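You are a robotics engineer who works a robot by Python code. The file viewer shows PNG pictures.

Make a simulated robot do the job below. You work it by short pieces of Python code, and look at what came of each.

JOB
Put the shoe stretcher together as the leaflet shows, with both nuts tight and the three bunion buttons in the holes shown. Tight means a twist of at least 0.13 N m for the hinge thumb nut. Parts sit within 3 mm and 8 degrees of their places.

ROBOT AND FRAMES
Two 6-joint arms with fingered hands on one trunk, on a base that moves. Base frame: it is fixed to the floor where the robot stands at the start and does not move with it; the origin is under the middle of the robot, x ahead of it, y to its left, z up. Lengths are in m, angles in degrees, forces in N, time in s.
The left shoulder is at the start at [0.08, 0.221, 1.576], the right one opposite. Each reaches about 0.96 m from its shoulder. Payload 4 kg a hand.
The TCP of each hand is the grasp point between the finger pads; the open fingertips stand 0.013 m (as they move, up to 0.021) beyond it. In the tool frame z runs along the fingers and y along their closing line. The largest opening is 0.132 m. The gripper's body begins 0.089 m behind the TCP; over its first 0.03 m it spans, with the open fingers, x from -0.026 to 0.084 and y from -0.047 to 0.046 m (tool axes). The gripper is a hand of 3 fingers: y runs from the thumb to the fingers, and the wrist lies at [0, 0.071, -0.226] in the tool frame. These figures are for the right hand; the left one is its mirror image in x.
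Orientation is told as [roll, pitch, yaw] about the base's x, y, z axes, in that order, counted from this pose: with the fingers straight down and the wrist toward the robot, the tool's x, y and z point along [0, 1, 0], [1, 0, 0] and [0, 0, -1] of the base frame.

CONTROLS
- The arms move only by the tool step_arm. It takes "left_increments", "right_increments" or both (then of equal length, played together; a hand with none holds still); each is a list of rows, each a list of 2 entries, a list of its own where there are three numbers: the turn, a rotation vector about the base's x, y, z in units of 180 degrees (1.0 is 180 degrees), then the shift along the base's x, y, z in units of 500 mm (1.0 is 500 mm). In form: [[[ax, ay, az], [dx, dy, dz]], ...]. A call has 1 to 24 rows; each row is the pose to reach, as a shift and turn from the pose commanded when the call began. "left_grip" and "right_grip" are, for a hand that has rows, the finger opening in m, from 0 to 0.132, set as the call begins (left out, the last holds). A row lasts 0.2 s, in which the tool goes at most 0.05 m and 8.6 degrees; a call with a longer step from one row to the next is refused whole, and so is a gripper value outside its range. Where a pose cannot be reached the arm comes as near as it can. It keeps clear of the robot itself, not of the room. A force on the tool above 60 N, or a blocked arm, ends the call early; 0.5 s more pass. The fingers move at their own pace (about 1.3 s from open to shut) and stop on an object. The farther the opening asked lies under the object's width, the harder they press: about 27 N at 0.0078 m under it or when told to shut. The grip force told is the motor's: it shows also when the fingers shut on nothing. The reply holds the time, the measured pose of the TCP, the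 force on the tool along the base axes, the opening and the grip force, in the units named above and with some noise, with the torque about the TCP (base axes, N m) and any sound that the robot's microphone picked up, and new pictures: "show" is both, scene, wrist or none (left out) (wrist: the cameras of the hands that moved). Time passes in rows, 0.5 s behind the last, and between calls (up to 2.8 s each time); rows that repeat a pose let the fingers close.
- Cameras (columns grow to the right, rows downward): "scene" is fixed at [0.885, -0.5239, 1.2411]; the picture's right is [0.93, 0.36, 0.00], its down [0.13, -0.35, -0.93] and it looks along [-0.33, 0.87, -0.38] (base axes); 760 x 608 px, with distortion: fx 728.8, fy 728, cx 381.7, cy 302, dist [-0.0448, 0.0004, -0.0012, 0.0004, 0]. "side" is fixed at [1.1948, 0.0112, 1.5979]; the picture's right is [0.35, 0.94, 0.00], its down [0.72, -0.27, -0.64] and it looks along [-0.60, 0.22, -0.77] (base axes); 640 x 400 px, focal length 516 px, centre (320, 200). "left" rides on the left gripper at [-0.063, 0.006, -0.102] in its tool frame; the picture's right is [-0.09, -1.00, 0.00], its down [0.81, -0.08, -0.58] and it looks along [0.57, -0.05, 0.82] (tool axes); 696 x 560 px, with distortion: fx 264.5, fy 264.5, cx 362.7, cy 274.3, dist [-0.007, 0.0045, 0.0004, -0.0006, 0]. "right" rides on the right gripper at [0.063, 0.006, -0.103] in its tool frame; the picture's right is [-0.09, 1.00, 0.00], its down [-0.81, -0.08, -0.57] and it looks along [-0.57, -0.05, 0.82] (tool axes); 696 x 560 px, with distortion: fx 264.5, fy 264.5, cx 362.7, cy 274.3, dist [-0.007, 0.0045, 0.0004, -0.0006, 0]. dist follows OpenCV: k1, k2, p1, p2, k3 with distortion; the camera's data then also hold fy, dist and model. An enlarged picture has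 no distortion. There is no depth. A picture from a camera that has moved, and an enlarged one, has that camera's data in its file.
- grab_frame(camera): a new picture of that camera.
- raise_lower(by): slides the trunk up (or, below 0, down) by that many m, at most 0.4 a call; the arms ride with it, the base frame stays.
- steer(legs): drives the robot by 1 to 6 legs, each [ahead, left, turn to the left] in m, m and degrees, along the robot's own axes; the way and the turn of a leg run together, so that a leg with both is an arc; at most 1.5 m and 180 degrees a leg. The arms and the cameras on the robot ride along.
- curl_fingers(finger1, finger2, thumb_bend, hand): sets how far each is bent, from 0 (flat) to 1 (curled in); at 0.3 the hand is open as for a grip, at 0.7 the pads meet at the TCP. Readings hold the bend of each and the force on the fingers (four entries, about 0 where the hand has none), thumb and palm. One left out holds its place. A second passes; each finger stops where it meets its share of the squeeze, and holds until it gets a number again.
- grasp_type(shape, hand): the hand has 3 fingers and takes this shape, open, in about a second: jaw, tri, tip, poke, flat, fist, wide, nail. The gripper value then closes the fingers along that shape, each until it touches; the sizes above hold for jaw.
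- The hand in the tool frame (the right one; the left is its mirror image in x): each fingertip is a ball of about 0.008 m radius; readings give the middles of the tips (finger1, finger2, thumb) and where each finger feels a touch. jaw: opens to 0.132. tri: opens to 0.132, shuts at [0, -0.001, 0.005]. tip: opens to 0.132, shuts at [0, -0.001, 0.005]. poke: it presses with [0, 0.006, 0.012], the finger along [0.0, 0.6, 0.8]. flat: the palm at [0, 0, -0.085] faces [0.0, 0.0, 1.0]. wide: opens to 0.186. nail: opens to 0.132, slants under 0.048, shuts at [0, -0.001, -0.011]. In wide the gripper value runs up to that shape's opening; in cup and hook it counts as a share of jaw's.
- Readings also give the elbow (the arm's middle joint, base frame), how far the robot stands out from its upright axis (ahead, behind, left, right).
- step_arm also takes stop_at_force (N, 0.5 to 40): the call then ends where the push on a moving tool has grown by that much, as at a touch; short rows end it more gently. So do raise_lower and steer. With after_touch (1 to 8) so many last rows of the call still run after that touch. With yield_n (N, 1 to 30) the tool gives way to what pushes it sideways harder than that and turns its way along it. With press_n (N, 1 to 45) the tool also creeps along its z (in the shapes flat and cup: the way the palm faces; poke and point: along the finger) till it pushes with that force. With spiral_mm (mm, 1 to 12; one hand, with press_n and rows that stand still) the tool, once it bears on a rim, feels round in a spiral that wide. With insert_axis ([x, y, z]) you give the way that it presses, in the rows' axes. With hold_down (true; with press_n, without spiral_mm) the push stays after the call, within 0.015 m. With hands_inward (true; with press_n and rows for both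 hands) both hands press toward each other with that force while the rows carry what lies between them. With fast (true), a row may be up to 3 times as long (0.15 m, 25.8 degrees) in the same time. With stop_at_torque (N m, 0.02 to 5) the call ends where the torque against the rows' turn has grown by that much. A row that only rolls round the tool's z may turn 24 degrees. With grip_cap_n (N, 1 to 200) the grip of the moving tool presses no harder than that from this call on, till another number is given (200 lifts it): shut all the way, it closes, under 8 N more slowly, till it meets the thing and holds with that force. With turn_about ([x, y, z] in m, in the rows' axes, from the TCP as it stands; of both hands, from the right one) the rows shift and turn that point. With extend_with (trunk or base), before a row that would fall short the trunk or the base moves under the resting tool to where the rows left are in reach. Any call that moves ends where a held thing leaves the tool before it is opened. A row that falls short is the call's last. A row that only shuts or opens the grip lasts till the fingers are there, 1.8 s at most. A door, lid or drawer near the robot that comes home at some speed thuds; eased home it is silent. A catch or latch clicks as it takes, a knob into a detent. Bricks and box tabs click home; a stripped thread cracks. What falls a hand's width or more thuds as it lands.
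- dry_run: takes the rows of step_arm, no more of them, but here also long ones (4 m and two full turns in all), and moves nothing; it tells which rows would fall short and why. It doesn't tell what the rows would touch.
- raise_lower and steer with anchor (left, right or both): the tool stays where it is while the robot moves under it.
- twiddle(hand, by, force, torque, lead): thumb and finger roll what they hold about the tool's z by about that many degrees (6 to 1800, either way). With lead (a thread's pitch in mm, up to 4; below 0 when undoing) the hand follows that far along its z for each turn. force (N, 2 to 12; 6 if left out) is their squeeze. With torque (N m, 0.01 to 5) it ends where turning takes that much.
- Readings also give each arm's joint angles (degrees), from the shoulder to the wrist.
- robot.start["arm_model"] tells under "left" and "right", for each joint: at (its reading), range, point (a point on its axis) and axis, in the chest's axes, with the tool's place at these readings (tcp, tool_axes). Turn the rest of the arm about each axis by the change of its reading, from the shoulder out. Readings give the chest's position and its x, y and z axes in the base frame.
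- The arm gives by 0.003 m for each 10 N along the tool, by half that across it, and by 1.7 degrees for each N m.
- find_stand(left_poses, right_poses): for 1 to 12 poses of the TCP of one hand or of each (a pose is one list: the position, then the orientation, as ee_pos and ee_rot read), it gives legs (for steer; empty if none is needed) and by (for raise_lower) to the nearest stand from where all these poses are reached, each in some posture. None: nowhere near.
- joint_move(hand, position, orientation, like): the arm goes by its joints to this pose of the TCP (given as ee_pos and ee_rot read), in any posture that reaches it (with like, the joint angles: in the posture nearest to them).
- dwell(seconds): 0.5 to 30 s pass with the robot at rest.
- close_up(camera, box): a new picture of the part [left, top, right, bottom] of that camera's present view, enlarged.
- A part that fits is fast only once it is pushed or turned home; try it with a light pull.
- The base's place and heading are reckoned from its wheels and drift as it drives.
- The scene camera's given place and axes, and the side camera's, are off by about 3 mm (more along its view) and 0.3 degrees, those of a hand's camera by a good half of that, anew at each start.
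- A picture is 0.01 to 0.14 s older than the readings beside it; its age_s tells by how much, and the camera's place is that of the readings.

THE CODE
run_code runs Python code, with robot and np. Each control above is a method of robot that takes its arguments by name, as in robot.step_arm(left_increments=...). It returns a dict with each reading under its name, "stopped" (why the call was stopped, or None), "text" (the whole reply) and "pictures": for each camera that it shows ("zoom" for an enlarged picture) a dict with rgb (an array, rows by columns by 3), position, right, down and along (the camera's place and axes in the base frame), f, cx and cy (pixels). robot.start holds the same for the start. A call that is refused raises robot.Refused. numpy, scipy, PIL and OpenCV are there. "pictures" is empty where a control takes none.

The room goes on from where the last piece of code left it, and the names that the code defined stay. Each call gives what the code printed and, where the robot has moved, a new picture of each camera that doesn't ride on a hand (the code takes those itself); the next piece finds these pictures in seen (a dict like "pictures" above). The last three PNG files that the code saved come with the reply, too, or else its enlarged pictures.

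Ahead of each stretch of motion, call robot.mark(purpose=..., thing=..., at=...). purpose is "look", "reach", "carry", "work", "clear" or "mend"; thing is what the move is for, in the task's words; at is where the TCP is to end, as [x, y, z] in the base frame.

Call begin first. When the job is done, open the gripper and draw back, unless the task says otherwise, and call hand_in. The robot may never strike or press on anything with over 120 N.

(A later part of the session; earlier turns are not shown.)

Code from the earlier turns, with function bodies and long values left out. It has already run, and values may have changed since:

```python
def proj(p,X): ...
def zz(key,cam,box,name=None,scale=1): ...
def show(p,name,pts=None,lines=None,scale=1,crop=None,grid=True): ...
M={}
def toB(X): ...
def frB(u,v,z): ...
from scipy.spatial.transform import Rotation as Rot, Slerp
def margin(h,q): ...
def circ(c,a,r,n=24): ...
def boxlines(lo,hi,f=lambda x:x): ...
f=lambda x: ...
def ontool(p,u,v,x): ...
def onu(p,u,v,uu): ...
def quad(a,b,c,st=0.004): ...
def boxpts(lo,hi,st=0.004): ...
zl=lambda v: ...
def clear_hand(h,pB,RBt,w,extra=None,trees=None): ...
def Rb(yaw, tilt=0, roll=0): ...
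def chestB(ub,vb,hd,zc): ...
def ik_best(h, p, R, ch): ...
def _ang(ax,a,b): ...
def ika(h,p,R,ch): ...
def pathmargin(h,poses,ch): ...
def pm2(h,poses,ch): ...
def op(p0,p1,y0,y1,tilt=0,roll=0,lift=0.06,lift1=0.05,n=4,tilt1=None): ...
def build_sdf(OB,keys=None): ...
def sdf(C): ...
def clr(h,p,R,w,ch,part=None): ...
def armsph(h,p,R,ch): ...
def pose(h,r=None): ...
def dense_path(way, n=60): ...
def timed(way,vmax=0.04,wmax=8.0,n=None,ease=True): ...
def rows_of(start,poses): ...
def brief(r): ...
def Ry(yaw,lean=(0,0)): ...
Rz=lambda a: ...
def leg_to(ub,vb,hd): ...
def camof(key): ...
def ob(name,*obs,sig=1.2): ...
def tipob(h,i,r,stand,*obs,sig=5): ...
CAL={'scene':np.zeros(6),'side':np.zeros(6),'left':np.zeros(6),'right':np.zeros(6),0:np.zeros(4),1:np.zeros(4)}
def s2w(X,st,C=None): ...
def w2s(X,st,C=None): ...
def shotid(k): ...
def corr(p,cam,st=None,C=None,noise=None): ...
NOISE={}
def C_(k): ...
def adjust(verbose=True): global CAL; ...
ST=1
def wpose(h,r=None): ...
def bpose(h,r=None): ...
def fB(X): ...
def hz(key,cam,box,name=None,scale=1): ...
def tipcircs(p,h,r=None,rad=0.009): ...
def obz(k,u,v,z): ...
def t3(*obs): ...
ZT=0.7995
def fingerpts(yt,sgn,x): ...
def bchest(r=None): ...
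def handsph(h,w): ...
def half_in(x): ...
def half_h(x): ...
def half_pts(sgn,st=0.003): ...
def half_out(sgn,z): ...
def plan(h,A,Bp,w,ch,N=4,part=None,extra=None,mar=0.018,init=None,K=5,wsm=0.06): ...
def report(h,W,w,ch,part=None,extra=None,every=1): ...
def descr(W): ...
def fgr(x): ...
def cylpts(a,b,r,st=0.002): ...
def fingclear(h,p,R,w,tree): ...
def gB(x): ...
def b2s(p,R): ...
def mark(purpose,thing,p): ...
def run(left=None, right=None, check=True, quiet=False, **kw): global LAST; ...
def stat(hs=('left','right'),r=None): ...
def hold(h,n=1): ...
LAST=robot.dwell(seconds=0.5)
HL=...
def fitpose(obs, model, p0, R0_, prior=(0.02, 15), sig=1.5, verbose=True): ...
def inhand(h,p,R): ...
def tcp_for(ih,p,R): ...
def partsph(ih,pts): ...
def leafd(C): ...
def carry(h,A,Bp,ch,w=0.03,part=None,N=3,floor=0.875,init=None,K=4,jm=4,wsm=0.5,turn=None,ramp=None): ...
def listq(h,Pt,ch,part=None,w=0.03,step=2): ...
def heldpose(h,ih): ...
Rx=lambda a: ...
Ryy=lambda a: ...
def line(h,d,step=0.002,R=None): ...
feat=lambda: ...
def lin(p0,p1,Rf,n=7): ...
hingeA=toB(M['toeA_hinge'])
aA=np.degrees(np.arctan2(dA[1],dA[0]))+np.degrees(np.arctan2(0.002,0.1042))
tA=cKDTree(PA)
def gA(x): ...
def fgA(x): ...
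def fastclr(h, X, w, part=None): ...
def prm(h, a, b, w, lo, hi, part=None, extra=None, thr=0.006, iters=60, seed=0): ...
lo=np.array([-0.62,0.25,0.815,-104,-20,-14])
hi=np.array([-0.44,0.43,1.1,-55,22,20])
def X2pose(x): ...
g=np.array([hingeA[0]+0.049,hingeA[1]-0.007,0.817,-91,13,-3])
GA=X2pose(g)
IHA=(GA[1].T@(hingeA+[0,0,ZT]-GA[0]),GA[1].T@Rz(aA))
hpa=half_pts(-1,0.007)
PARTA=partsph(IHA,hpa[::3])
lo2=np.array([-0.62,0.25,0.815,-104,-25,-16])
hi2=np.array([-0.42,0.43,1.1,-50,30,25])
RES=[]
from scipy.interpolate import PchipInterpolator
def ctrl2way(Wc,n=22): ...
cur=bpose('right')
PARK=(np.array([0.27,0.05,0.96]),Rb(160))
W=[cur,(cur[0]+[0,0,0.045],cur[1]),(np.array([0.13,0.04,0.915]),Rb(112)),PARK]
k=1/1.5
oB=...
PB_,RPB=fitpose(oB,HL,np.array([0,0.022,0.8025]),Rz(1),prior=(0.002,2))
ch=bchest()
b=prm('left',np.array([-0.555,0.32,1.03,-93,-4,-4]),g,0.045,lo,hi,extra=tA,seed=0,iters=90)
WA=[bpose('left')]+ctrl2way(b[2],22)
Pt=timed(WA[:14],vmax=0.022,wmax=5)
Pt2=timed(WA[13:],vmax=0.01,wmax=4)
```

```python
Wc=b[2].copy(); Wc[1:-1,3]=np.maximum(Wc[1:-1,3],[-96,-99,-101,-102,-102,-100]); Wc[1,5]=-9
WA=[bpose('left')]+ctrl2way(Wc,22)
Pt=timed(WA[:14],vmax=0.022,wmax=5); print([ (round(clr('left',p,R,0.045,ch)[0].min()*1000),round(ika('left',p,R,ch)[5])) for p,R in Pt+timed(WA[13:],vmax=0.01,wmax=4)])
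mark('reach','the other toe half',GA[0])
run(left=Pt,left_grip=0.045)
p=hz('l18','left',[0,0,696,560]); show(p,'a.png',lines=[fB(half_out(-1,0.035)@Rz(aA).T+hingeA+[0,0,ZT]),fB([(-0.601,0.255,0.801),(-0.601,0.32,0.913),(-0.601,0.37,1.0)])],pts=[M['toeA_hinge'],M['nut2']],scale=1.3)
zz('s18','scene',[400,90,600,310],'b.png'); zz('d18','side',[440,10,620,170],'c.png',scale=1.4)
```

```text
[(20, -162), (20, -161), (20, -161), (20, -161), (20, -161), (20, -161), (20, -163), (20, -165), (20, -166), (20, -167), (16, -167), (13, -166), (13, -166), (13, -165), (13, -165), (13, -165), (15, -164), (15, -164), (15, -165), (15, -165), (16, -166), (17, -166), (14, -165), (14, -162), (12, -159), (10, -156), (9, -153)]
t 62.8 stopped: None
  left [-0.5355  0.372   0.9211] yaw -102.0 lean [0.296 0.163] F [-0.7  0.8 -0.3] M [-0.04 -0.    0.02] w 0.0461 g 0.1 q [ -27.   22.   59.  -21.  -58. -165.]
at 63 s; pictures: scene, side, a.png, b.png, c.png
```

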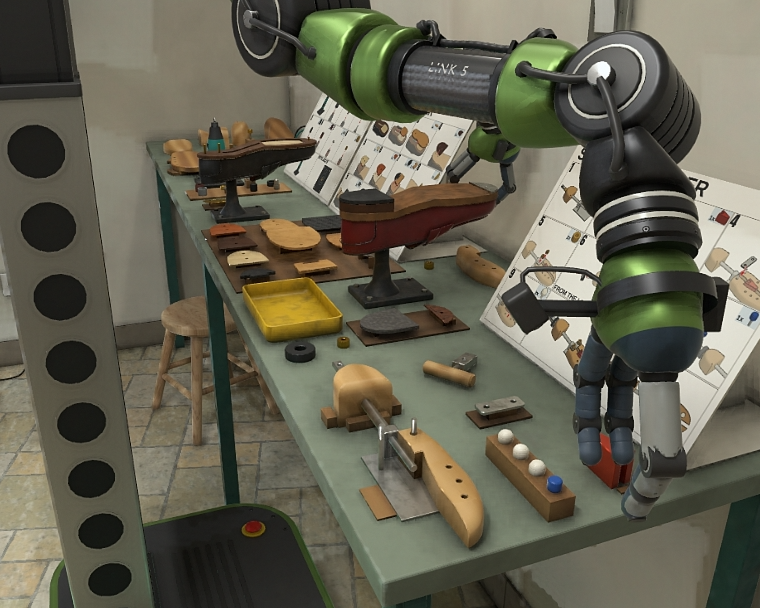

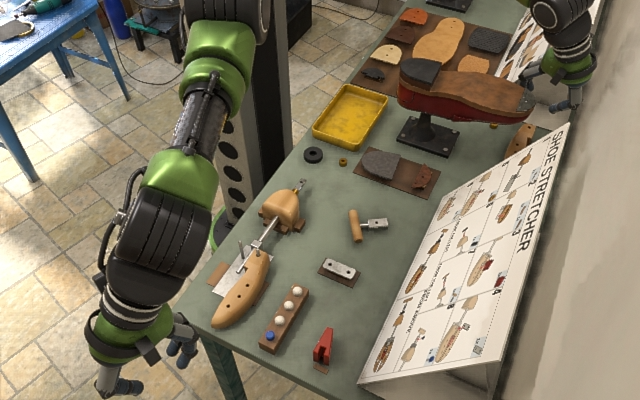

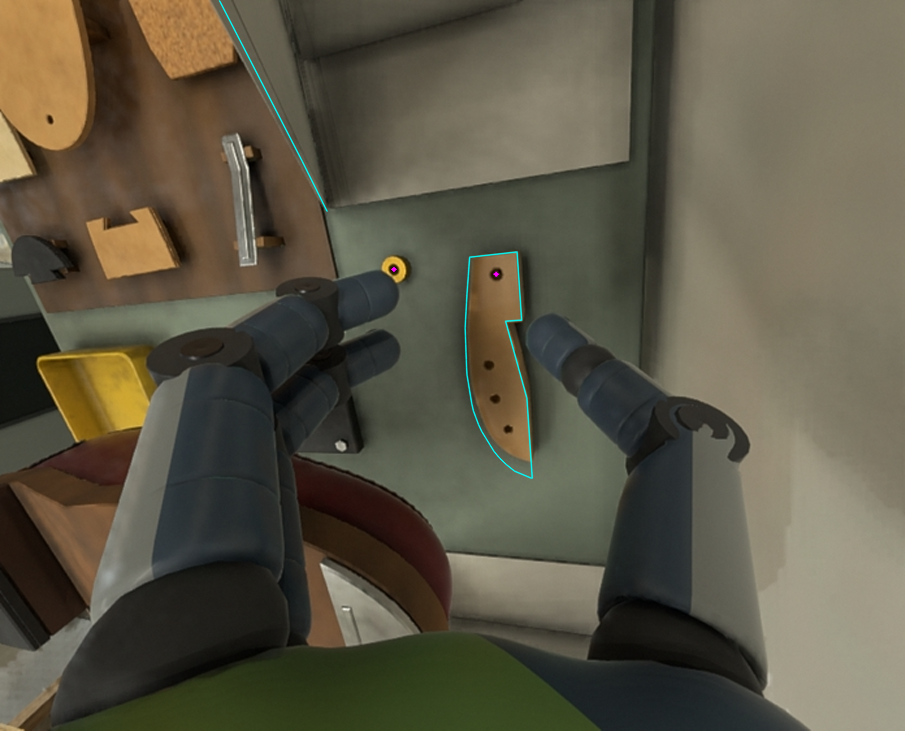

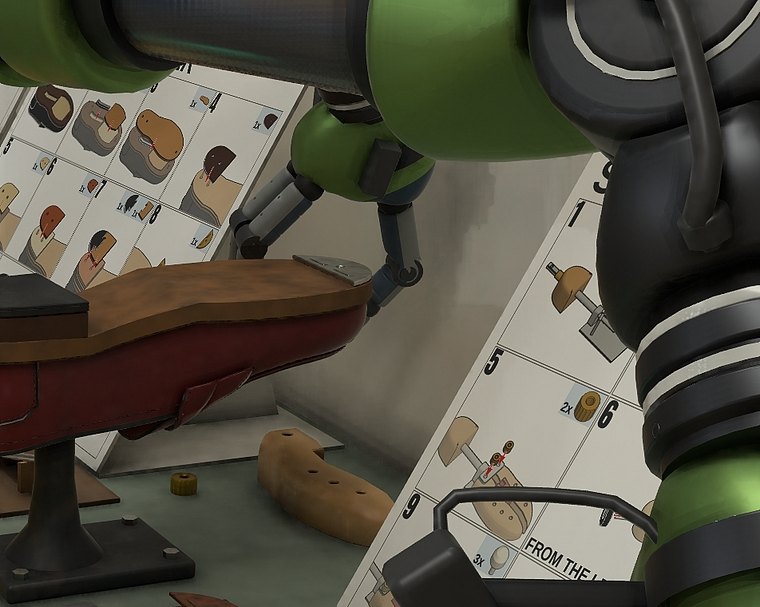

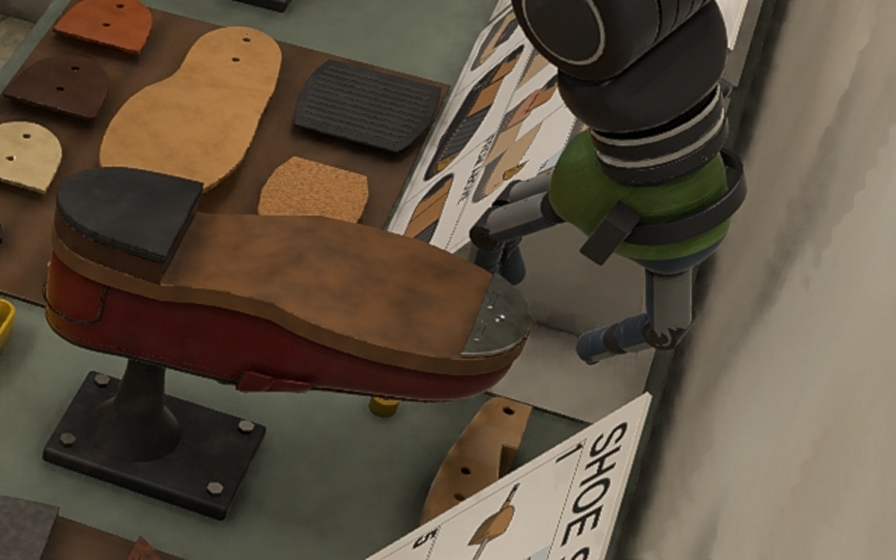

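```python
p=hz('l18b','left',[270,175,470,365],'a.png')
Pt=timed([bpose('left')]+WA[14:],vmax=0.011,wmax=4.5); print(len(Pt))
run(left=Pt,stop_at_force=7)
p=hz('l19','left',[200,100,560,394]); show(p,'b.png',lines=[fB(half_out(-1,0.028)@Rz(aA).T+hingeA+[0,0,ZT])]+tipcircs(p,'left')[1],pts=[M['toeA_hinge'],M['toeA_h1'],M['toeA_h2'],M['toeA_h3']])
zz('s19','scene',[410,190,536,300],'c.png')
```

```text
13
t 68.0 stopped: None
  left [-0.4994  0.3651  0.8196] yaw -91.2 lean [-0.229  0.056] F [ 0.  -0.6 -0.2] M [0.01 0.01 0.02] w 0.0461 g 0.0 q [ -21.   20.   42.   -4.  -23. -153.]
at 68 s; pictures: scene, side, a.png, b.png, c.png
```

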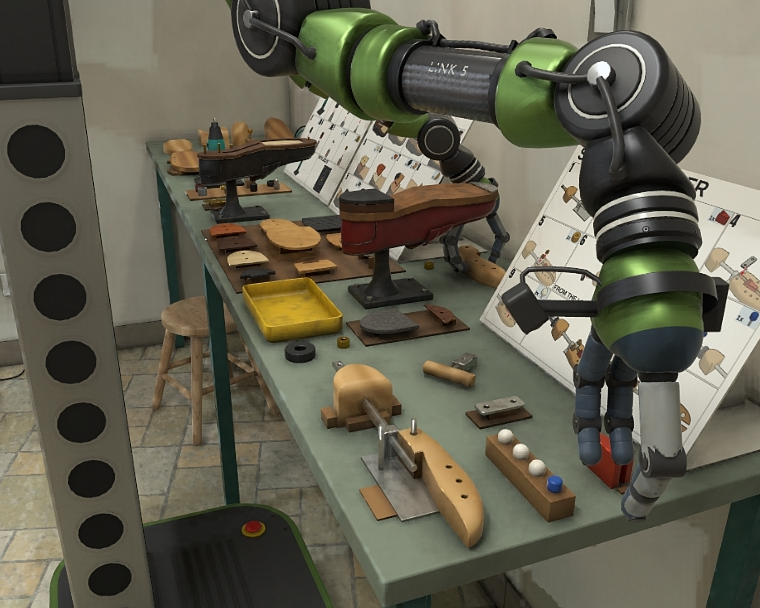

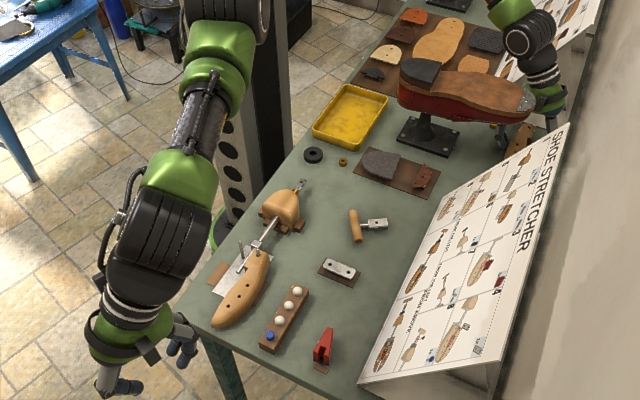

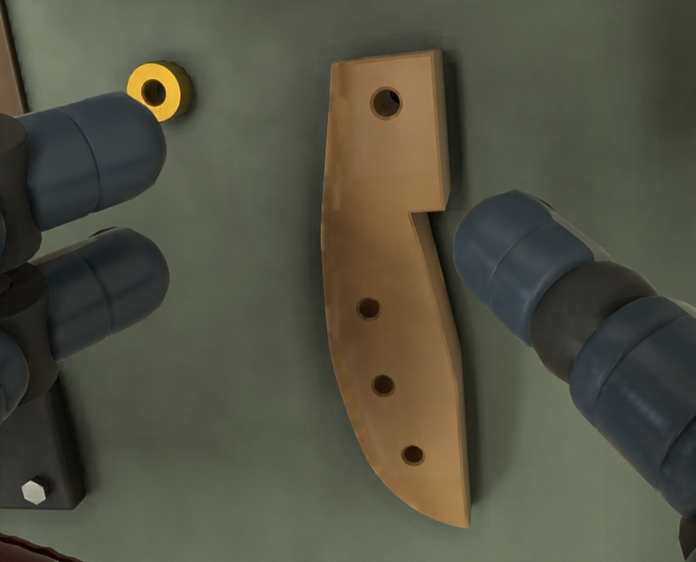

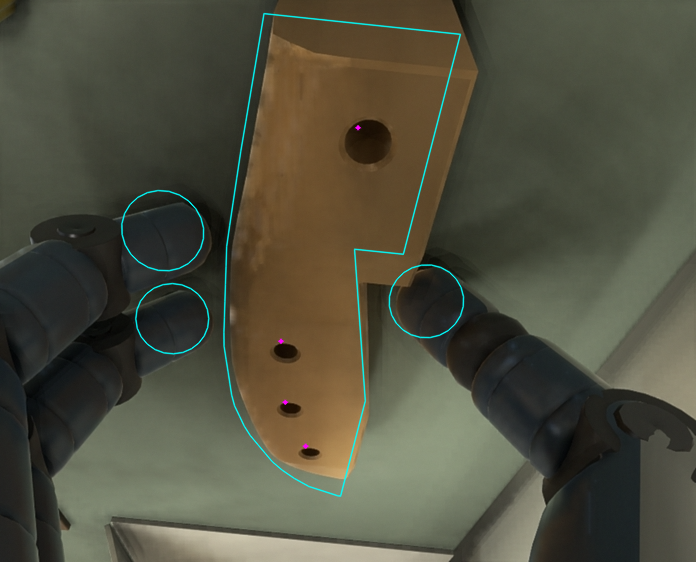

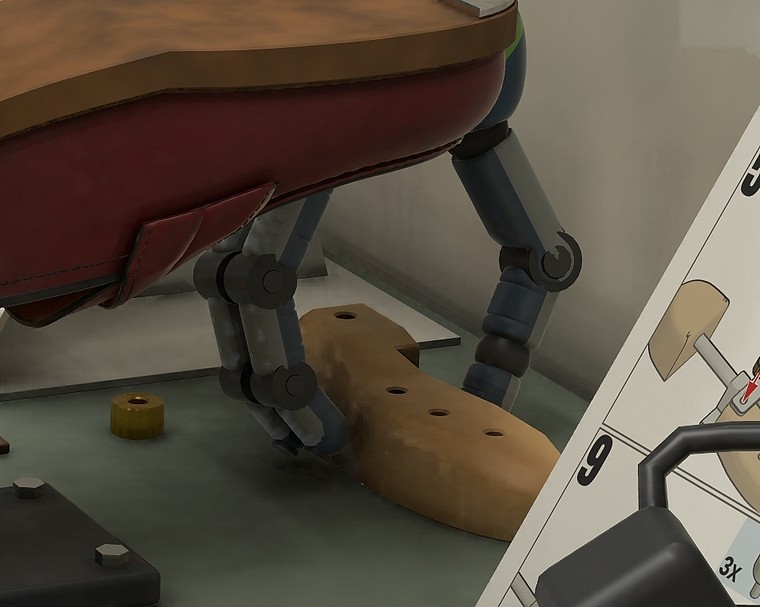

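```python
ob('toeA_hinge',('l18b',387,102),('l19',367,145));ob('toeA_h1',('l18b',369,309),('l19',286,352));ob('toeA_h2',('l18b',383,385),('l19',290,409));ob('toeA_h3',('l18b',413,455),('l19',310,453));ob('nut2',('l18b',153,92));ob('bolt2',('l18b',34,491),sig=2)
names=adjust(); print(NOISE[shotid('l19')].round(2)); print(toB(M['toeA_hinge']),toB(M['nut2']))
p=C_('s19'); T,L=tipcircs(p,'left'); show(p,'a.png',pts=T,lines=L,crop=(150,250,560,520),scale=2); print(toB(np.array(T)))
```

```text
cost 39.38821848386081 386
scene [ 1.42  0.1   1.31  0.16  0.09 -0.48]
side [-0.52 -0.95  0.29 -0.18  0.26 -0.09]
left [ 1.75 -0.61  0.73 -0.1   0.21  0.12]
right [-1.53  0.2  -3.38 -0.17 -0.13 -0.04]
0 [-0.3  -0.73  0.18 -0.03]
1 [ 3.15  3.21 -0.2  -0.06]
   ('tip9', 'l1_tip', array([12.2, -0.2]), 6)
[-0.38 -0.72 -0.16  0.06 -0.05  0.01]
[-0.5491  0.3737  0.8357] [-0.5571  0.3016  0.812 ]
[[-0.5105  0.3336  0.8133]
 [-0.487   0.3338  0.8186]
 [-0.4976  0.3969  0.8141]]
at 68 s; pictures: a.png
```

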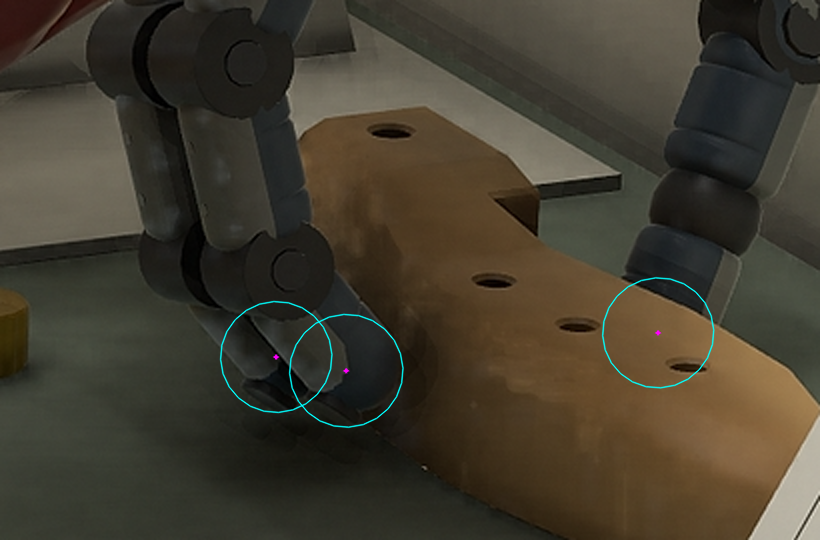

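```python
p,R=bpose('left')
run(left=[(p+[-0.0005,0.0005,-0.0025],R)]*7,left_grip=0.0,check=False); print(LAST['left_fingertips'],LAST['left_finger forces'])
p=hz('l20','left',[200,100,560,394]); show(p,'a.png',pts=[M['toeA_hinge'],M['toeA_h1'],M['toeA_h2'],M['toeA_h3']])
zz('s20','scene',[410,190,536,300]); show(C_('s20'),'b.png',pts=[M['toeA_hinge'],M['toeA_h1'],M['toeA_h2'],M['toeA_h3']])
```

```text
t 69.7 stopped: None
  left [-0.5001  0.3656  0.8167] yaw -90.7 lean [-0.229  0.055] F [ 0.3  0.4 -0.2] M [-0.02  0.02  0.  ] w 0.0291 g 18.7 q [ -21.   21.   40.   -5.  -22. -152.]
[[-0.0123, 0.0215, 0.0047], [0.0117, 0.0232, 0.0049], [0.0002, -0.0205, 0.0032]] [10.6, 11.0, 0.0, 0.0, 20.5, 0.0]
at 70 s; pictures: scene, side, a.png, b.png
```

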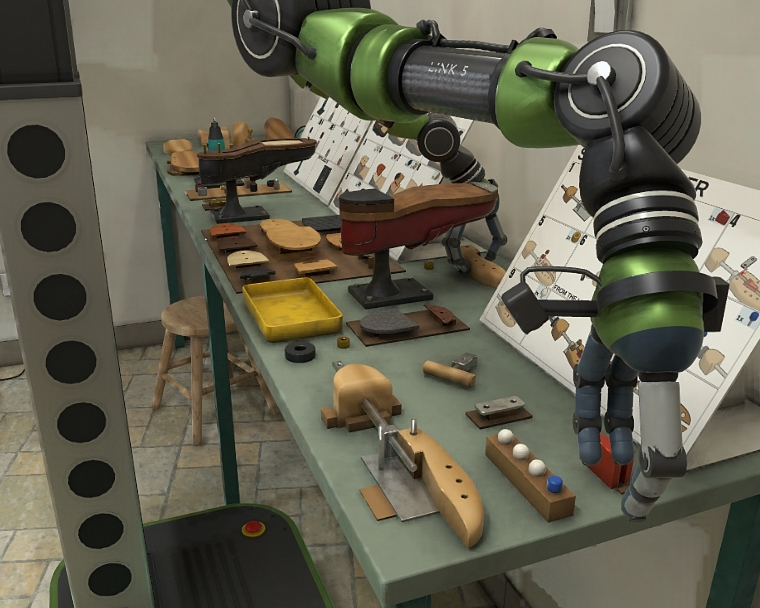

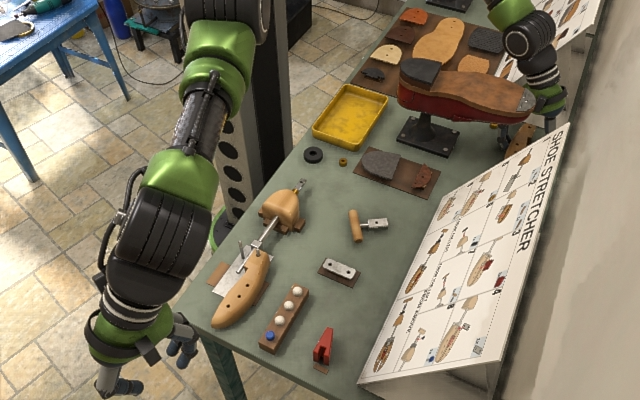

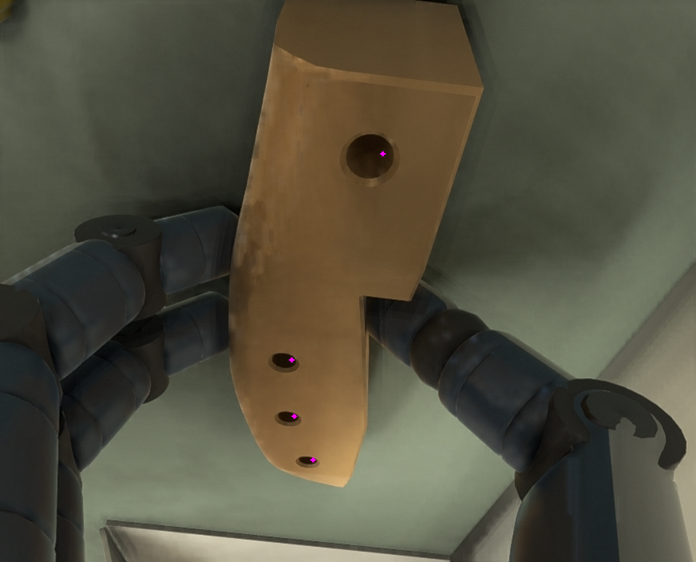

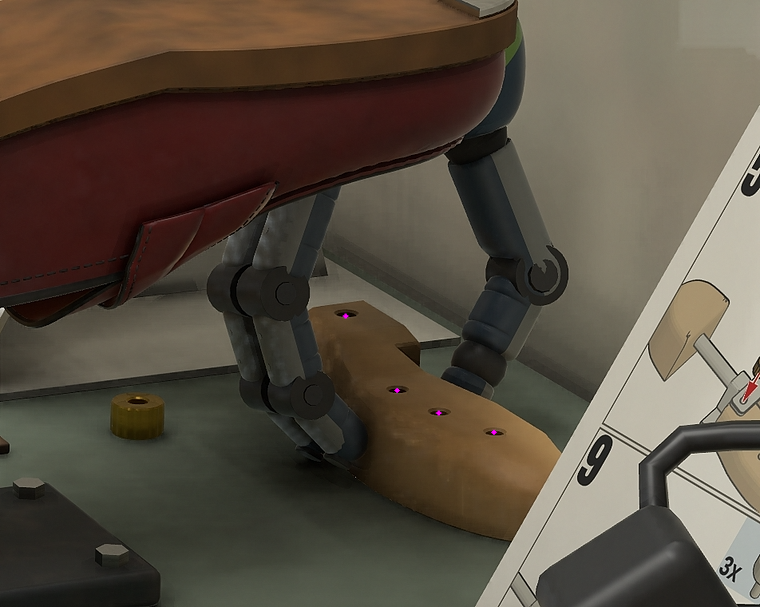

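```python
HLA={k_:[v[0],-v[1],v[2]] for k_,v in HL.items()}
hingeA=toB(M['toeA_hinge']);hingeA[2]=ZT+0.0005
IHA=inhand('left',hingeA,Rz(aA)); PARTA=partsph(IHA,hpa[::3])
bo=min(RES,key=lambda b:b[0])[2].copy(); cur=bpose('left'); bo[0,:3]=cur[0]; bo[1,2]+=0.004
WOA=[cur]+ctrl2way(bo,22)[1:]
Pt=timed(WOA,vmax=0.012,wmax=4); print([(round(clr('left',p,R,0.031,ch,PARTA)[0].min()*1000),round(float((p+PARTA[:,:3]@R.T)[:,2].min()),3)) for p,R in Pt])
mark('carry','the other toe half to its hinge post',np.array([0.05,-0.02,0.835]))
run(left=timed(WOA[:4],vmax=0.011,wmax=4)); print(LAST['left_fingertips'],LAST['left_finger forces'])
p=hz('l21','left',[200,100,560,394],'a.png')
```

```text
[(10, 0.801), (12, 0.803), (14, 0.806), (16, 0.81), (16, 0.814), (17, 0.818), (17, 0.822), (16, 0.827), (15, 0.834), (15, 0.843), (14, 0.853), (14, 0.864), (15, 0.875), (15, 0.886), (15, 0.897), (15, 0.909), (15, 0.92), (15, 0.931), (15, 0.943), (14, 0.955), (15, 0.966), (15, 0.978), (17, 0.99), (20, 0.998), (20, 1.003)]
t 71.3 stopped: None
  left [-0.5263  0.3768  0.8478] yaw -98.2 lean [0.021 0.172] F [ 0.4  0.7 -1.4] M [0.01 0.06 0.  ] w 0.029 g 27.4 q [ -21.   25.   42.  -10.  -38. -161.]
[[-0.0118, 0.0206, 0.0047], [0.0117, 0.0232, 0.0049], [0.0002, -0.0205, 0.0032]] [12.4, 13.2, 0.0, 0.1, 25.3, 0.0]
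at 71 s; pictures: scene, side, a.png
```

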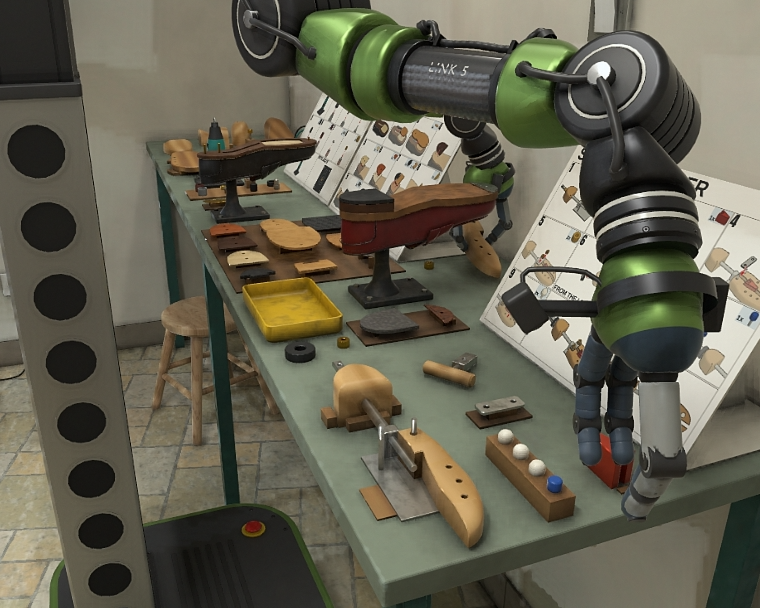

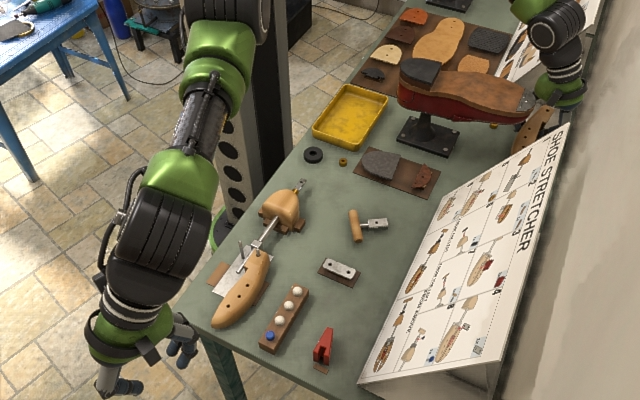

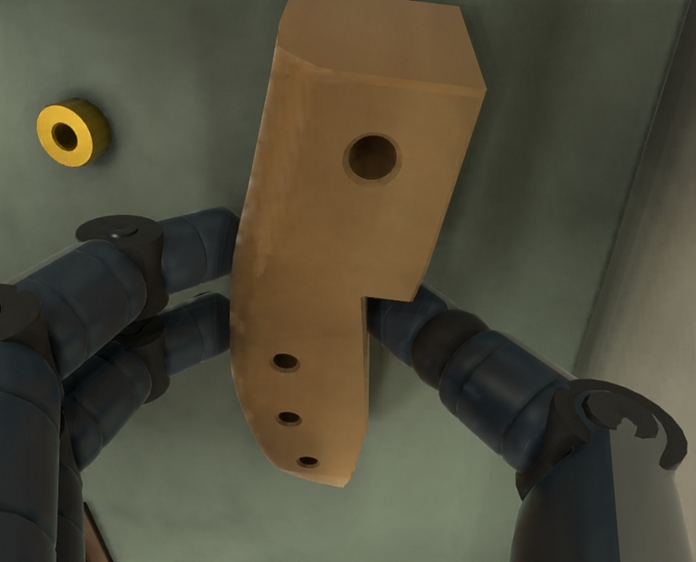

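```python
ob('nut2',('l21',65,136))
TR=(np.array([-0.50,0.22,1.04]),Rb(-68,10,-2))
W=[bpose('left')]+WOA[4:20]+[(np.array([-0.518,0.33,1.05]),Rb(-87,-6,-3)),TR]
Pt=timed(W,vmax=0.02,wmax=5); print(len(Pt),[(round(clr('left',p,R,0.031,ch,PARTA)[0].min()*1000),round(ika('left',p,R,ch)[5])) for p,R in Pt])
if min(clr('left',p,R,0.031,ch,PARTA)[0].min() for p,R in Pt)>0.011 and len(Pt)<=24:
    run(left=Pt); print(LAST['left_fingertips'],LAST['left_finger forces'])
    p=hz('l22','left',[200,100,560,394],'a.png')
```

```text
21 [(17, -161), (17, -160), (16, -159), (15, -159), (14, -159), (15, -159), (15, -159), (15, -159), (15, -160), (15, -161), (15, -161), (14, -160), (20, -157), (20, -153), (20, -149), (20, -143), (20, -138), (20, -133), (20, -127), (20, -123), (20, -120)]
t 76.0 stopped: None
  left [-0.5007  0.2196  1.0391] yaw -67.9 lean [-0.173 -0.031] F [-0.3 -0.4 -1.1] M [ 0.01 -0.01 -0.01] w 0.029 g 26.7 q [ -37.   -8.  115.  -28.  -79. -119.]
[[-0.0118, 0.0206, 0.0047], [0.0117, 0.0232, 0.0049], [0.0002, -0.0205, 0.0032]] [12.2, 13.6, 0.1, 0.0, 25.4, 0.1]
at 76 s; pictures: scene, side, a.png
```

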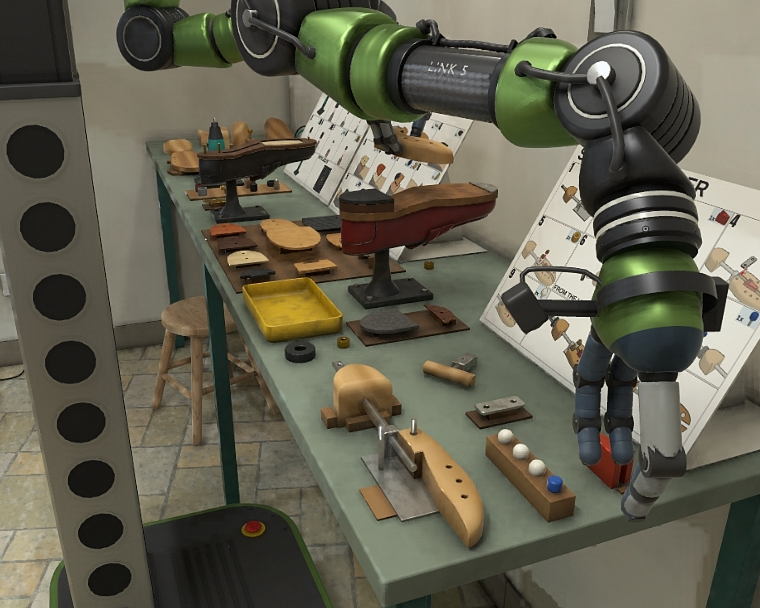

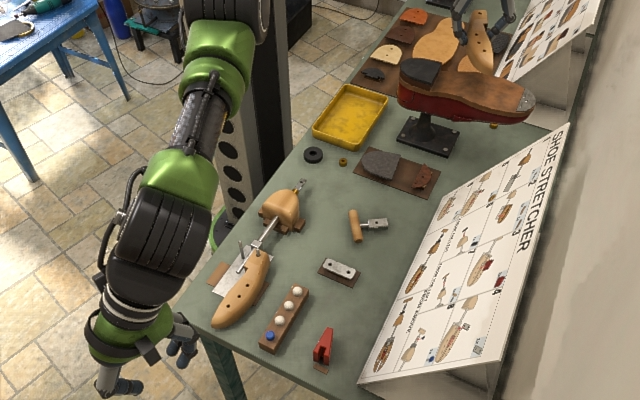

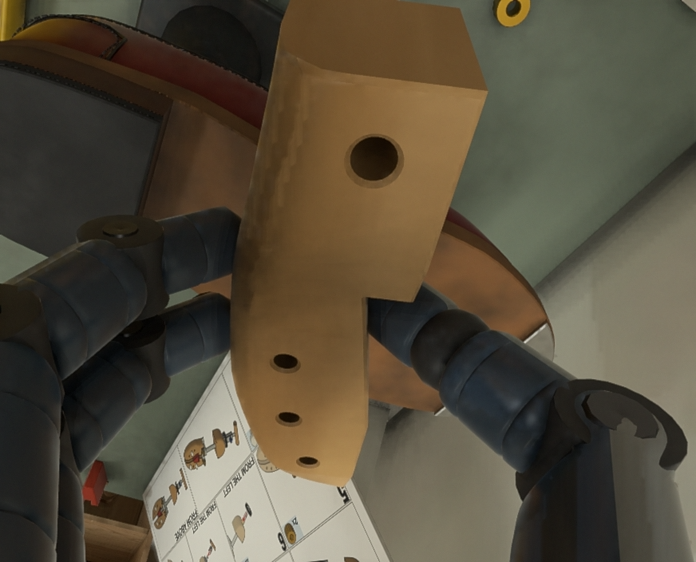

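```python
OFF=w2s(frB(-0.3,-0.25,0),ST)-frB(-0.3,-0.25,0); OFF[2]=0
leg=leg_to(-0.27,-0.275,63); print(leg)
LAST=robot.steer(legs=[leg],anchor='right'); 
ST=2; CAL[2]=CAL[1].copy(); stat(); print(LAST['robot x, y, heading'],bchest()[0])
Lf=hz('l23','left',[0,0,696,560],'a.png'); Rf_=hz('r23','right',[0,0,696,560],'b.png')
```

```text
[-0.029249008896292592, -0.23278781408734114, -27.9]
t 81.4 stopped: None
  left [-0.0953  0.0986  1.0408] yaw -95.8 lean [-0.171  0.055] F [ 0.5  0.4 -1.1] M [-0.03 -0.03  0.01] w 0.0289 g 26.6 q [ -37.   -8.  115.  -28.  -80. -119.]
  right [0.2621 0.0501 0.9611] yaw 159.8 lean [-0.005  0.002] F [-1.4  0.9  0.3] M [-0.03 -0.    0.01] w 0.0436 g 0.2 q [   5.   10.   82.  -40.  -84. -100.]
[0.2802, 0.0823, 15.5] [-0.275  -0.2725  1.5759]
at 81 s; pictures: scene, side, a.png, b.png
```

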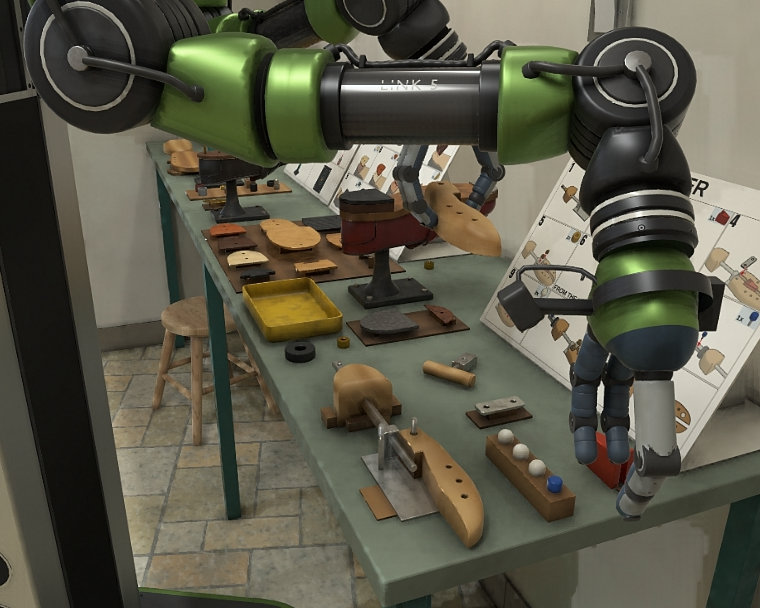

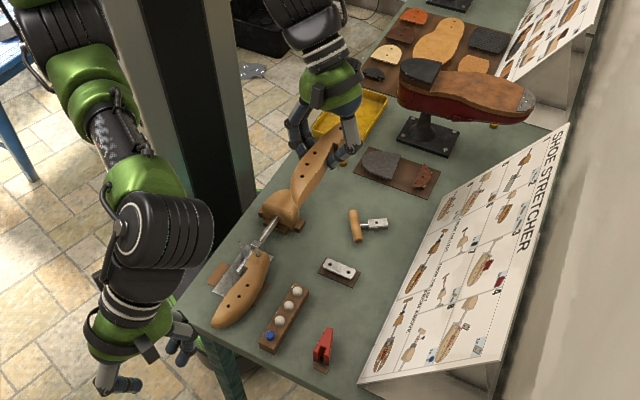

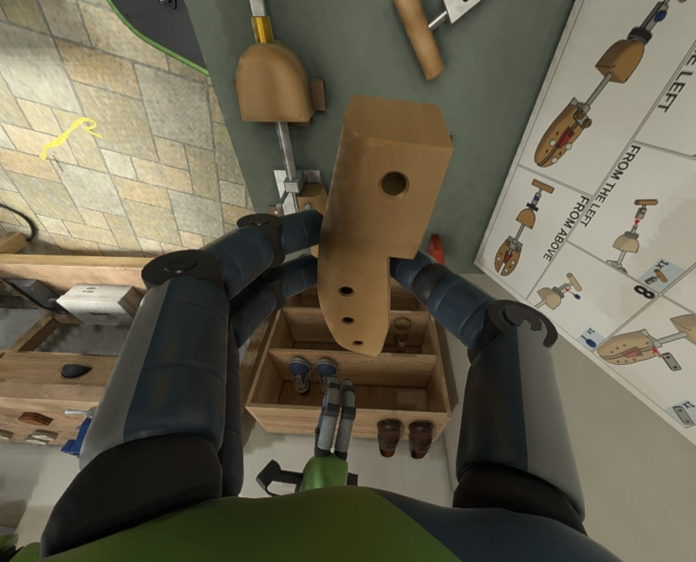

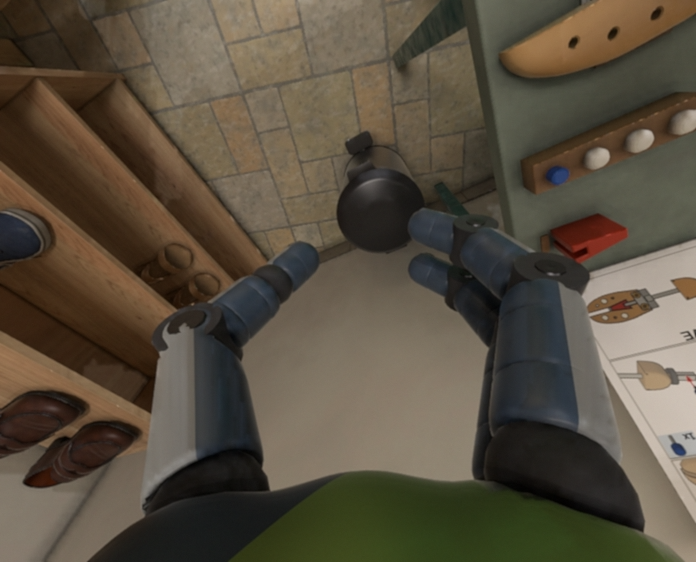

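```python
p=hz('r23b','right',[490,0,696,290]); show(p,'a.png',pts=[M['rack1'],M['rack2'],M['lfBR']]+[fB(PB_+RPB@np.array(HL[k_])) for k_ in('h1','h2','h3')])
p=hz('l23b','left',[240,130,500,340]); show(p,'b.png',pts=[M['postA_top'],M['postB_top'],M['lfBR'],M['plate_br']])
zz('s23','scene',[385,160,511,265],'c.png')
```

```text
at 81 s; pictures: a.png, b.png, c.png
```

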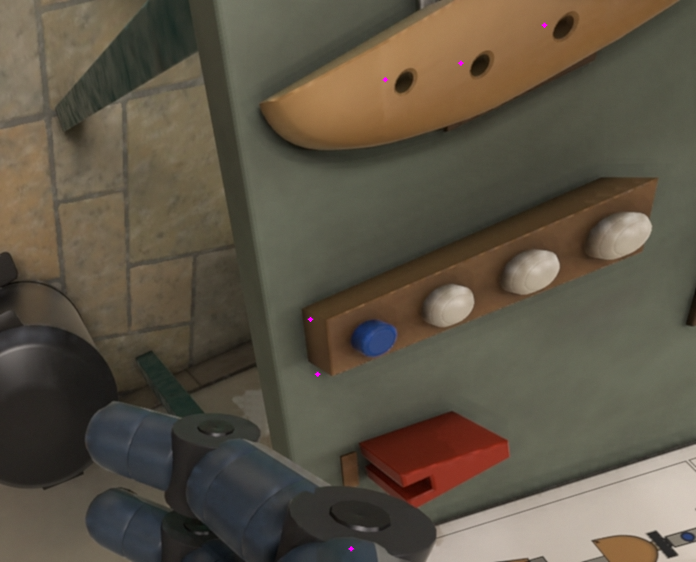

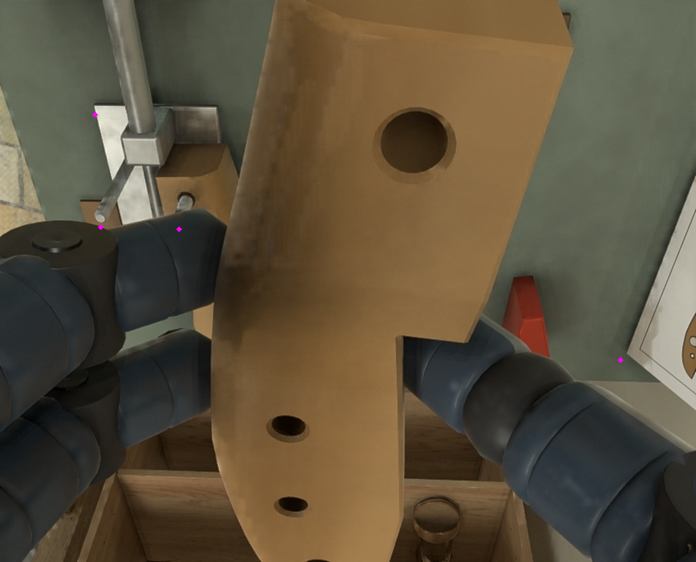

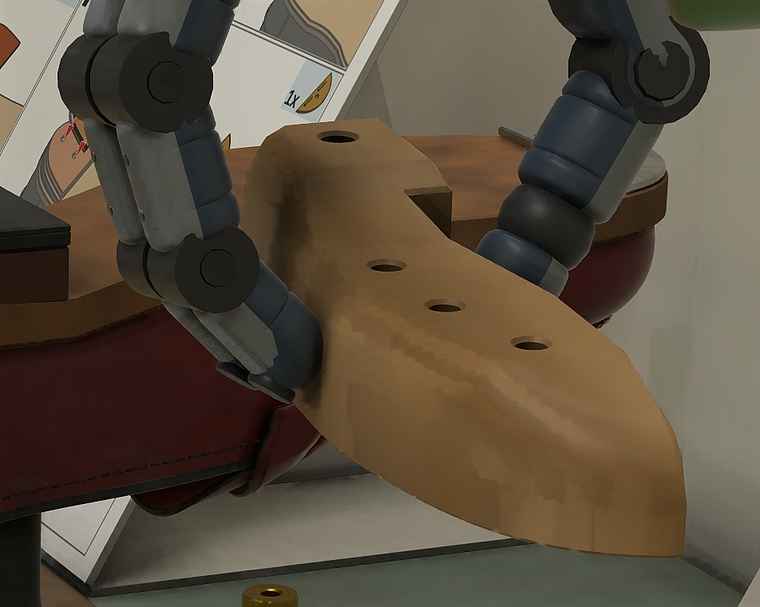

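```python
zz('d23','side',[270,115,376,210],'a.png',scale=1.5)
p=hz('l23c','left',[255,145,345,217]); show(p,'b.png',pts=[M['postA_top'],M['postB_top'],M['plate_br']])
```

```text
at 81 s; pictures: a.png, b.png
```

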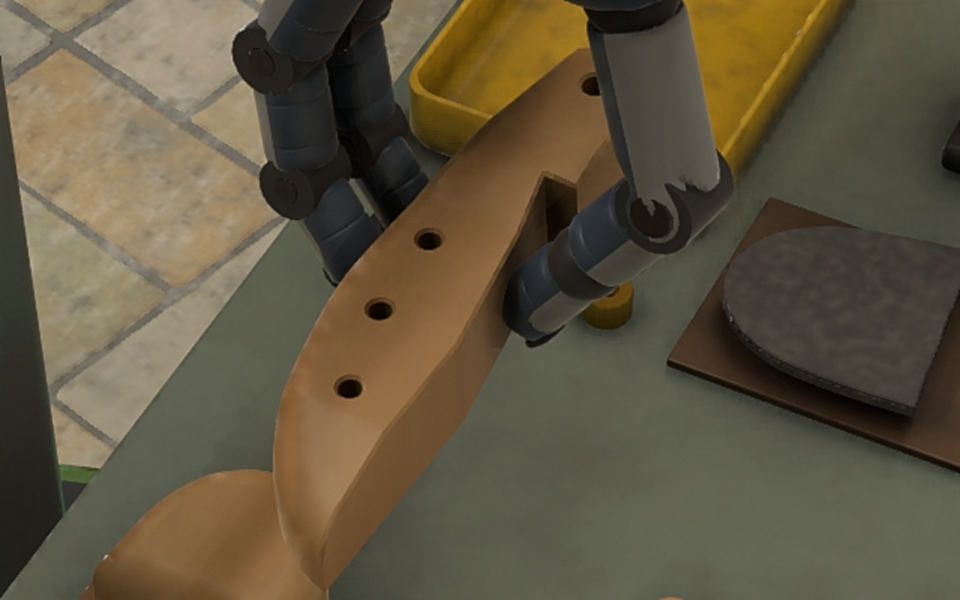

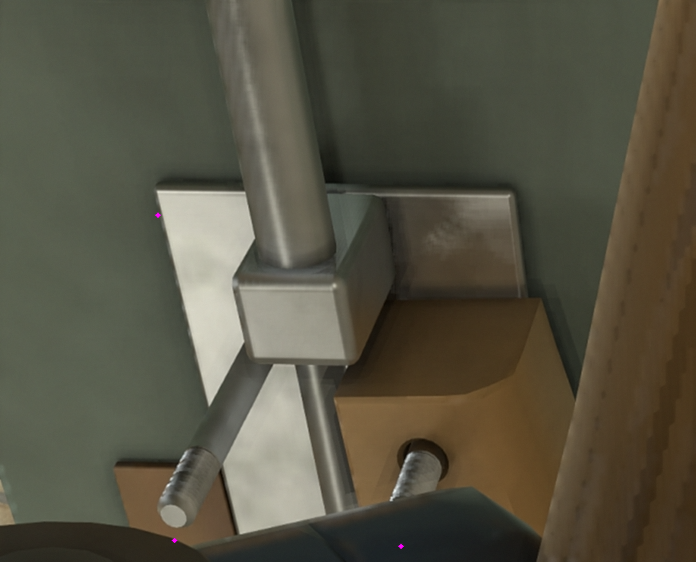

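```python
k=1/1.5
ob('postA2',('s17',163,59),('d17',424*k,90*k));ob('postA2',('l23c',174,516),sig=2.5);ob('postB2',('s17',295,32),('d17',520*k,132*k))
ob('Bh1',('s17',434,226),('d17',466*k,328*k),('r23b',566,25));ob('Bh2',('s17',475,284),('d17',421*k,388*k),('r23b',482,63));ob('Bh3',('s17',496,347),('d17',361*k,441*k),('r23b',406,80))
ob('rack1',('r23b',327,319),sig=2);ob('rack2',('r23b',332,374),sig=2);ob('lfBR',('l23b',627,353),sig=2)
ob('A23h',('s23',338,135),('l23b',415,145));ob('A23_1',('s23',386,265),('d23',429*k,239*k),('l23b',287,428));ob('A23_2',('s23',445,304),('d23',379*k,308*k),('l23b',292,506));ob('A23_3',('s23',531,342),('d23',348*k,387*k))
names=adjust(); pA=toB(M['postA2']);pB=toB(M['postB2']);VC=(pA[1]+pB[1])/2; print(pA,pB,[toB(M['Bh%d'%i]) for i in(1,2,3)])
print({kk:v.round(2) for kk,v in NOISE.items() if kk in(shotid('l23b'),shotid('r23b'))})
oA=[('s23','hinge',338,135),('s23','h1',386,265),('s23','h2',445,304),('s23','h3',531,342),('s23','bt',684,555,3),('d23','h1',429*k,239*k),('d23','h2',379*k,308*k),('d23','h3',348*k,387*k),('d23','bt',326*k,590*k,3),('l23b','hinge',415,145),('l23b','h1',287,428),('l23b','h2',292,506),('d23','c2',541*k,172*k,3),('s23','c1',450,186,3)]
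pa,Rpa=heldpose('left',IHA); print(pa,Rot.from_matrix(Rpa).as_euler('xyz',degrees=True))
pa,Rpa=fitpose(oA,HLA,pa,Rpa,prior=(0.004,2.5))
for o in oA: print(o[:2],(proj(C_(o[0]),fB(pa+Rpa@np.array(HLA[o[1]])))-o[2:4]).round(1))
```

```text
cost 42.029038484206396 464
scene [ 1.11 -0.51  1.    0.13  0.1  -0.53]
side [-0.38 -0.5   0.51 -0.15  0.25 -0.09]
left [ 1.8  -0.51  0.35 -0.06  0.21  0.14]
right [-1.56  0.17 -3.39 -0.17 -0.12 -0.05]
0 [-0.46 -0.73  0.26 -0.02]
1 [ 3.05  3.09 -0.19 -0.05]
2 [ 7.1  -2.05 -0.09 -0.44]
   ('tip9', 'l1_tip', array([12.6, -0.7]), 6)
[ 0.0005 -0.0142  0.8563] [0.0004 0.0218 0.8563] [array([0.0571, 0.034 , 0.8316]), array([0.0811, 0.0327, 0.8312]), array([0.1043, 0.0262, 0.8314])]
{(np.float64(0.6284), np.float64(0.2708), np.float64(1.1305)): array([ 0.06,  0.01, -0.07,  0.04,  0.01,  0.  ]), (np.float64(0.8259), np.float64(-0.1049), np.float64(1.0637)): array([-0.06, -0.08,  0.05,  0.  , -0.02, -0.03])}
[-0.1376  0.1104  1.0271] [ 0.9223  3.1903 -5.8001]
fit p [-0.1374  0.1103  1.0266] rpy [ 1.2  3.  -6.1] sd [0.2  0.45 0.22 0.69 0.19 0.17] res 4.2
('s23', 'hinge') [0.3 3.4]
('s23', 'h1') [ 1.1 -0. ]
('s23', 'h2') [0.4 0.9]
('s23', 'h3') [0.1 0.1]
('s23', 'bt') [-11.   -1.9]
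('d23', 'h1') [0.8 0.4]
('d23', 'h2') [0.4 1.1]
('d23', 'h3') [ 0.6 -0.2]
('d23', 'bt') [ 2.2 -3.2]
('l23b', 'hinge') [-1.3  0.7]
('l23b', 'h1') [ 1.7 -0.3]
('l23b', 'h2') [0.4 0.6]
('d23', 'c2') [ 2.5 -5.9]
('s23', 'c1') [ -0.5 -12.6]
at 81 s; pictures: none, as the robot has not moved
```

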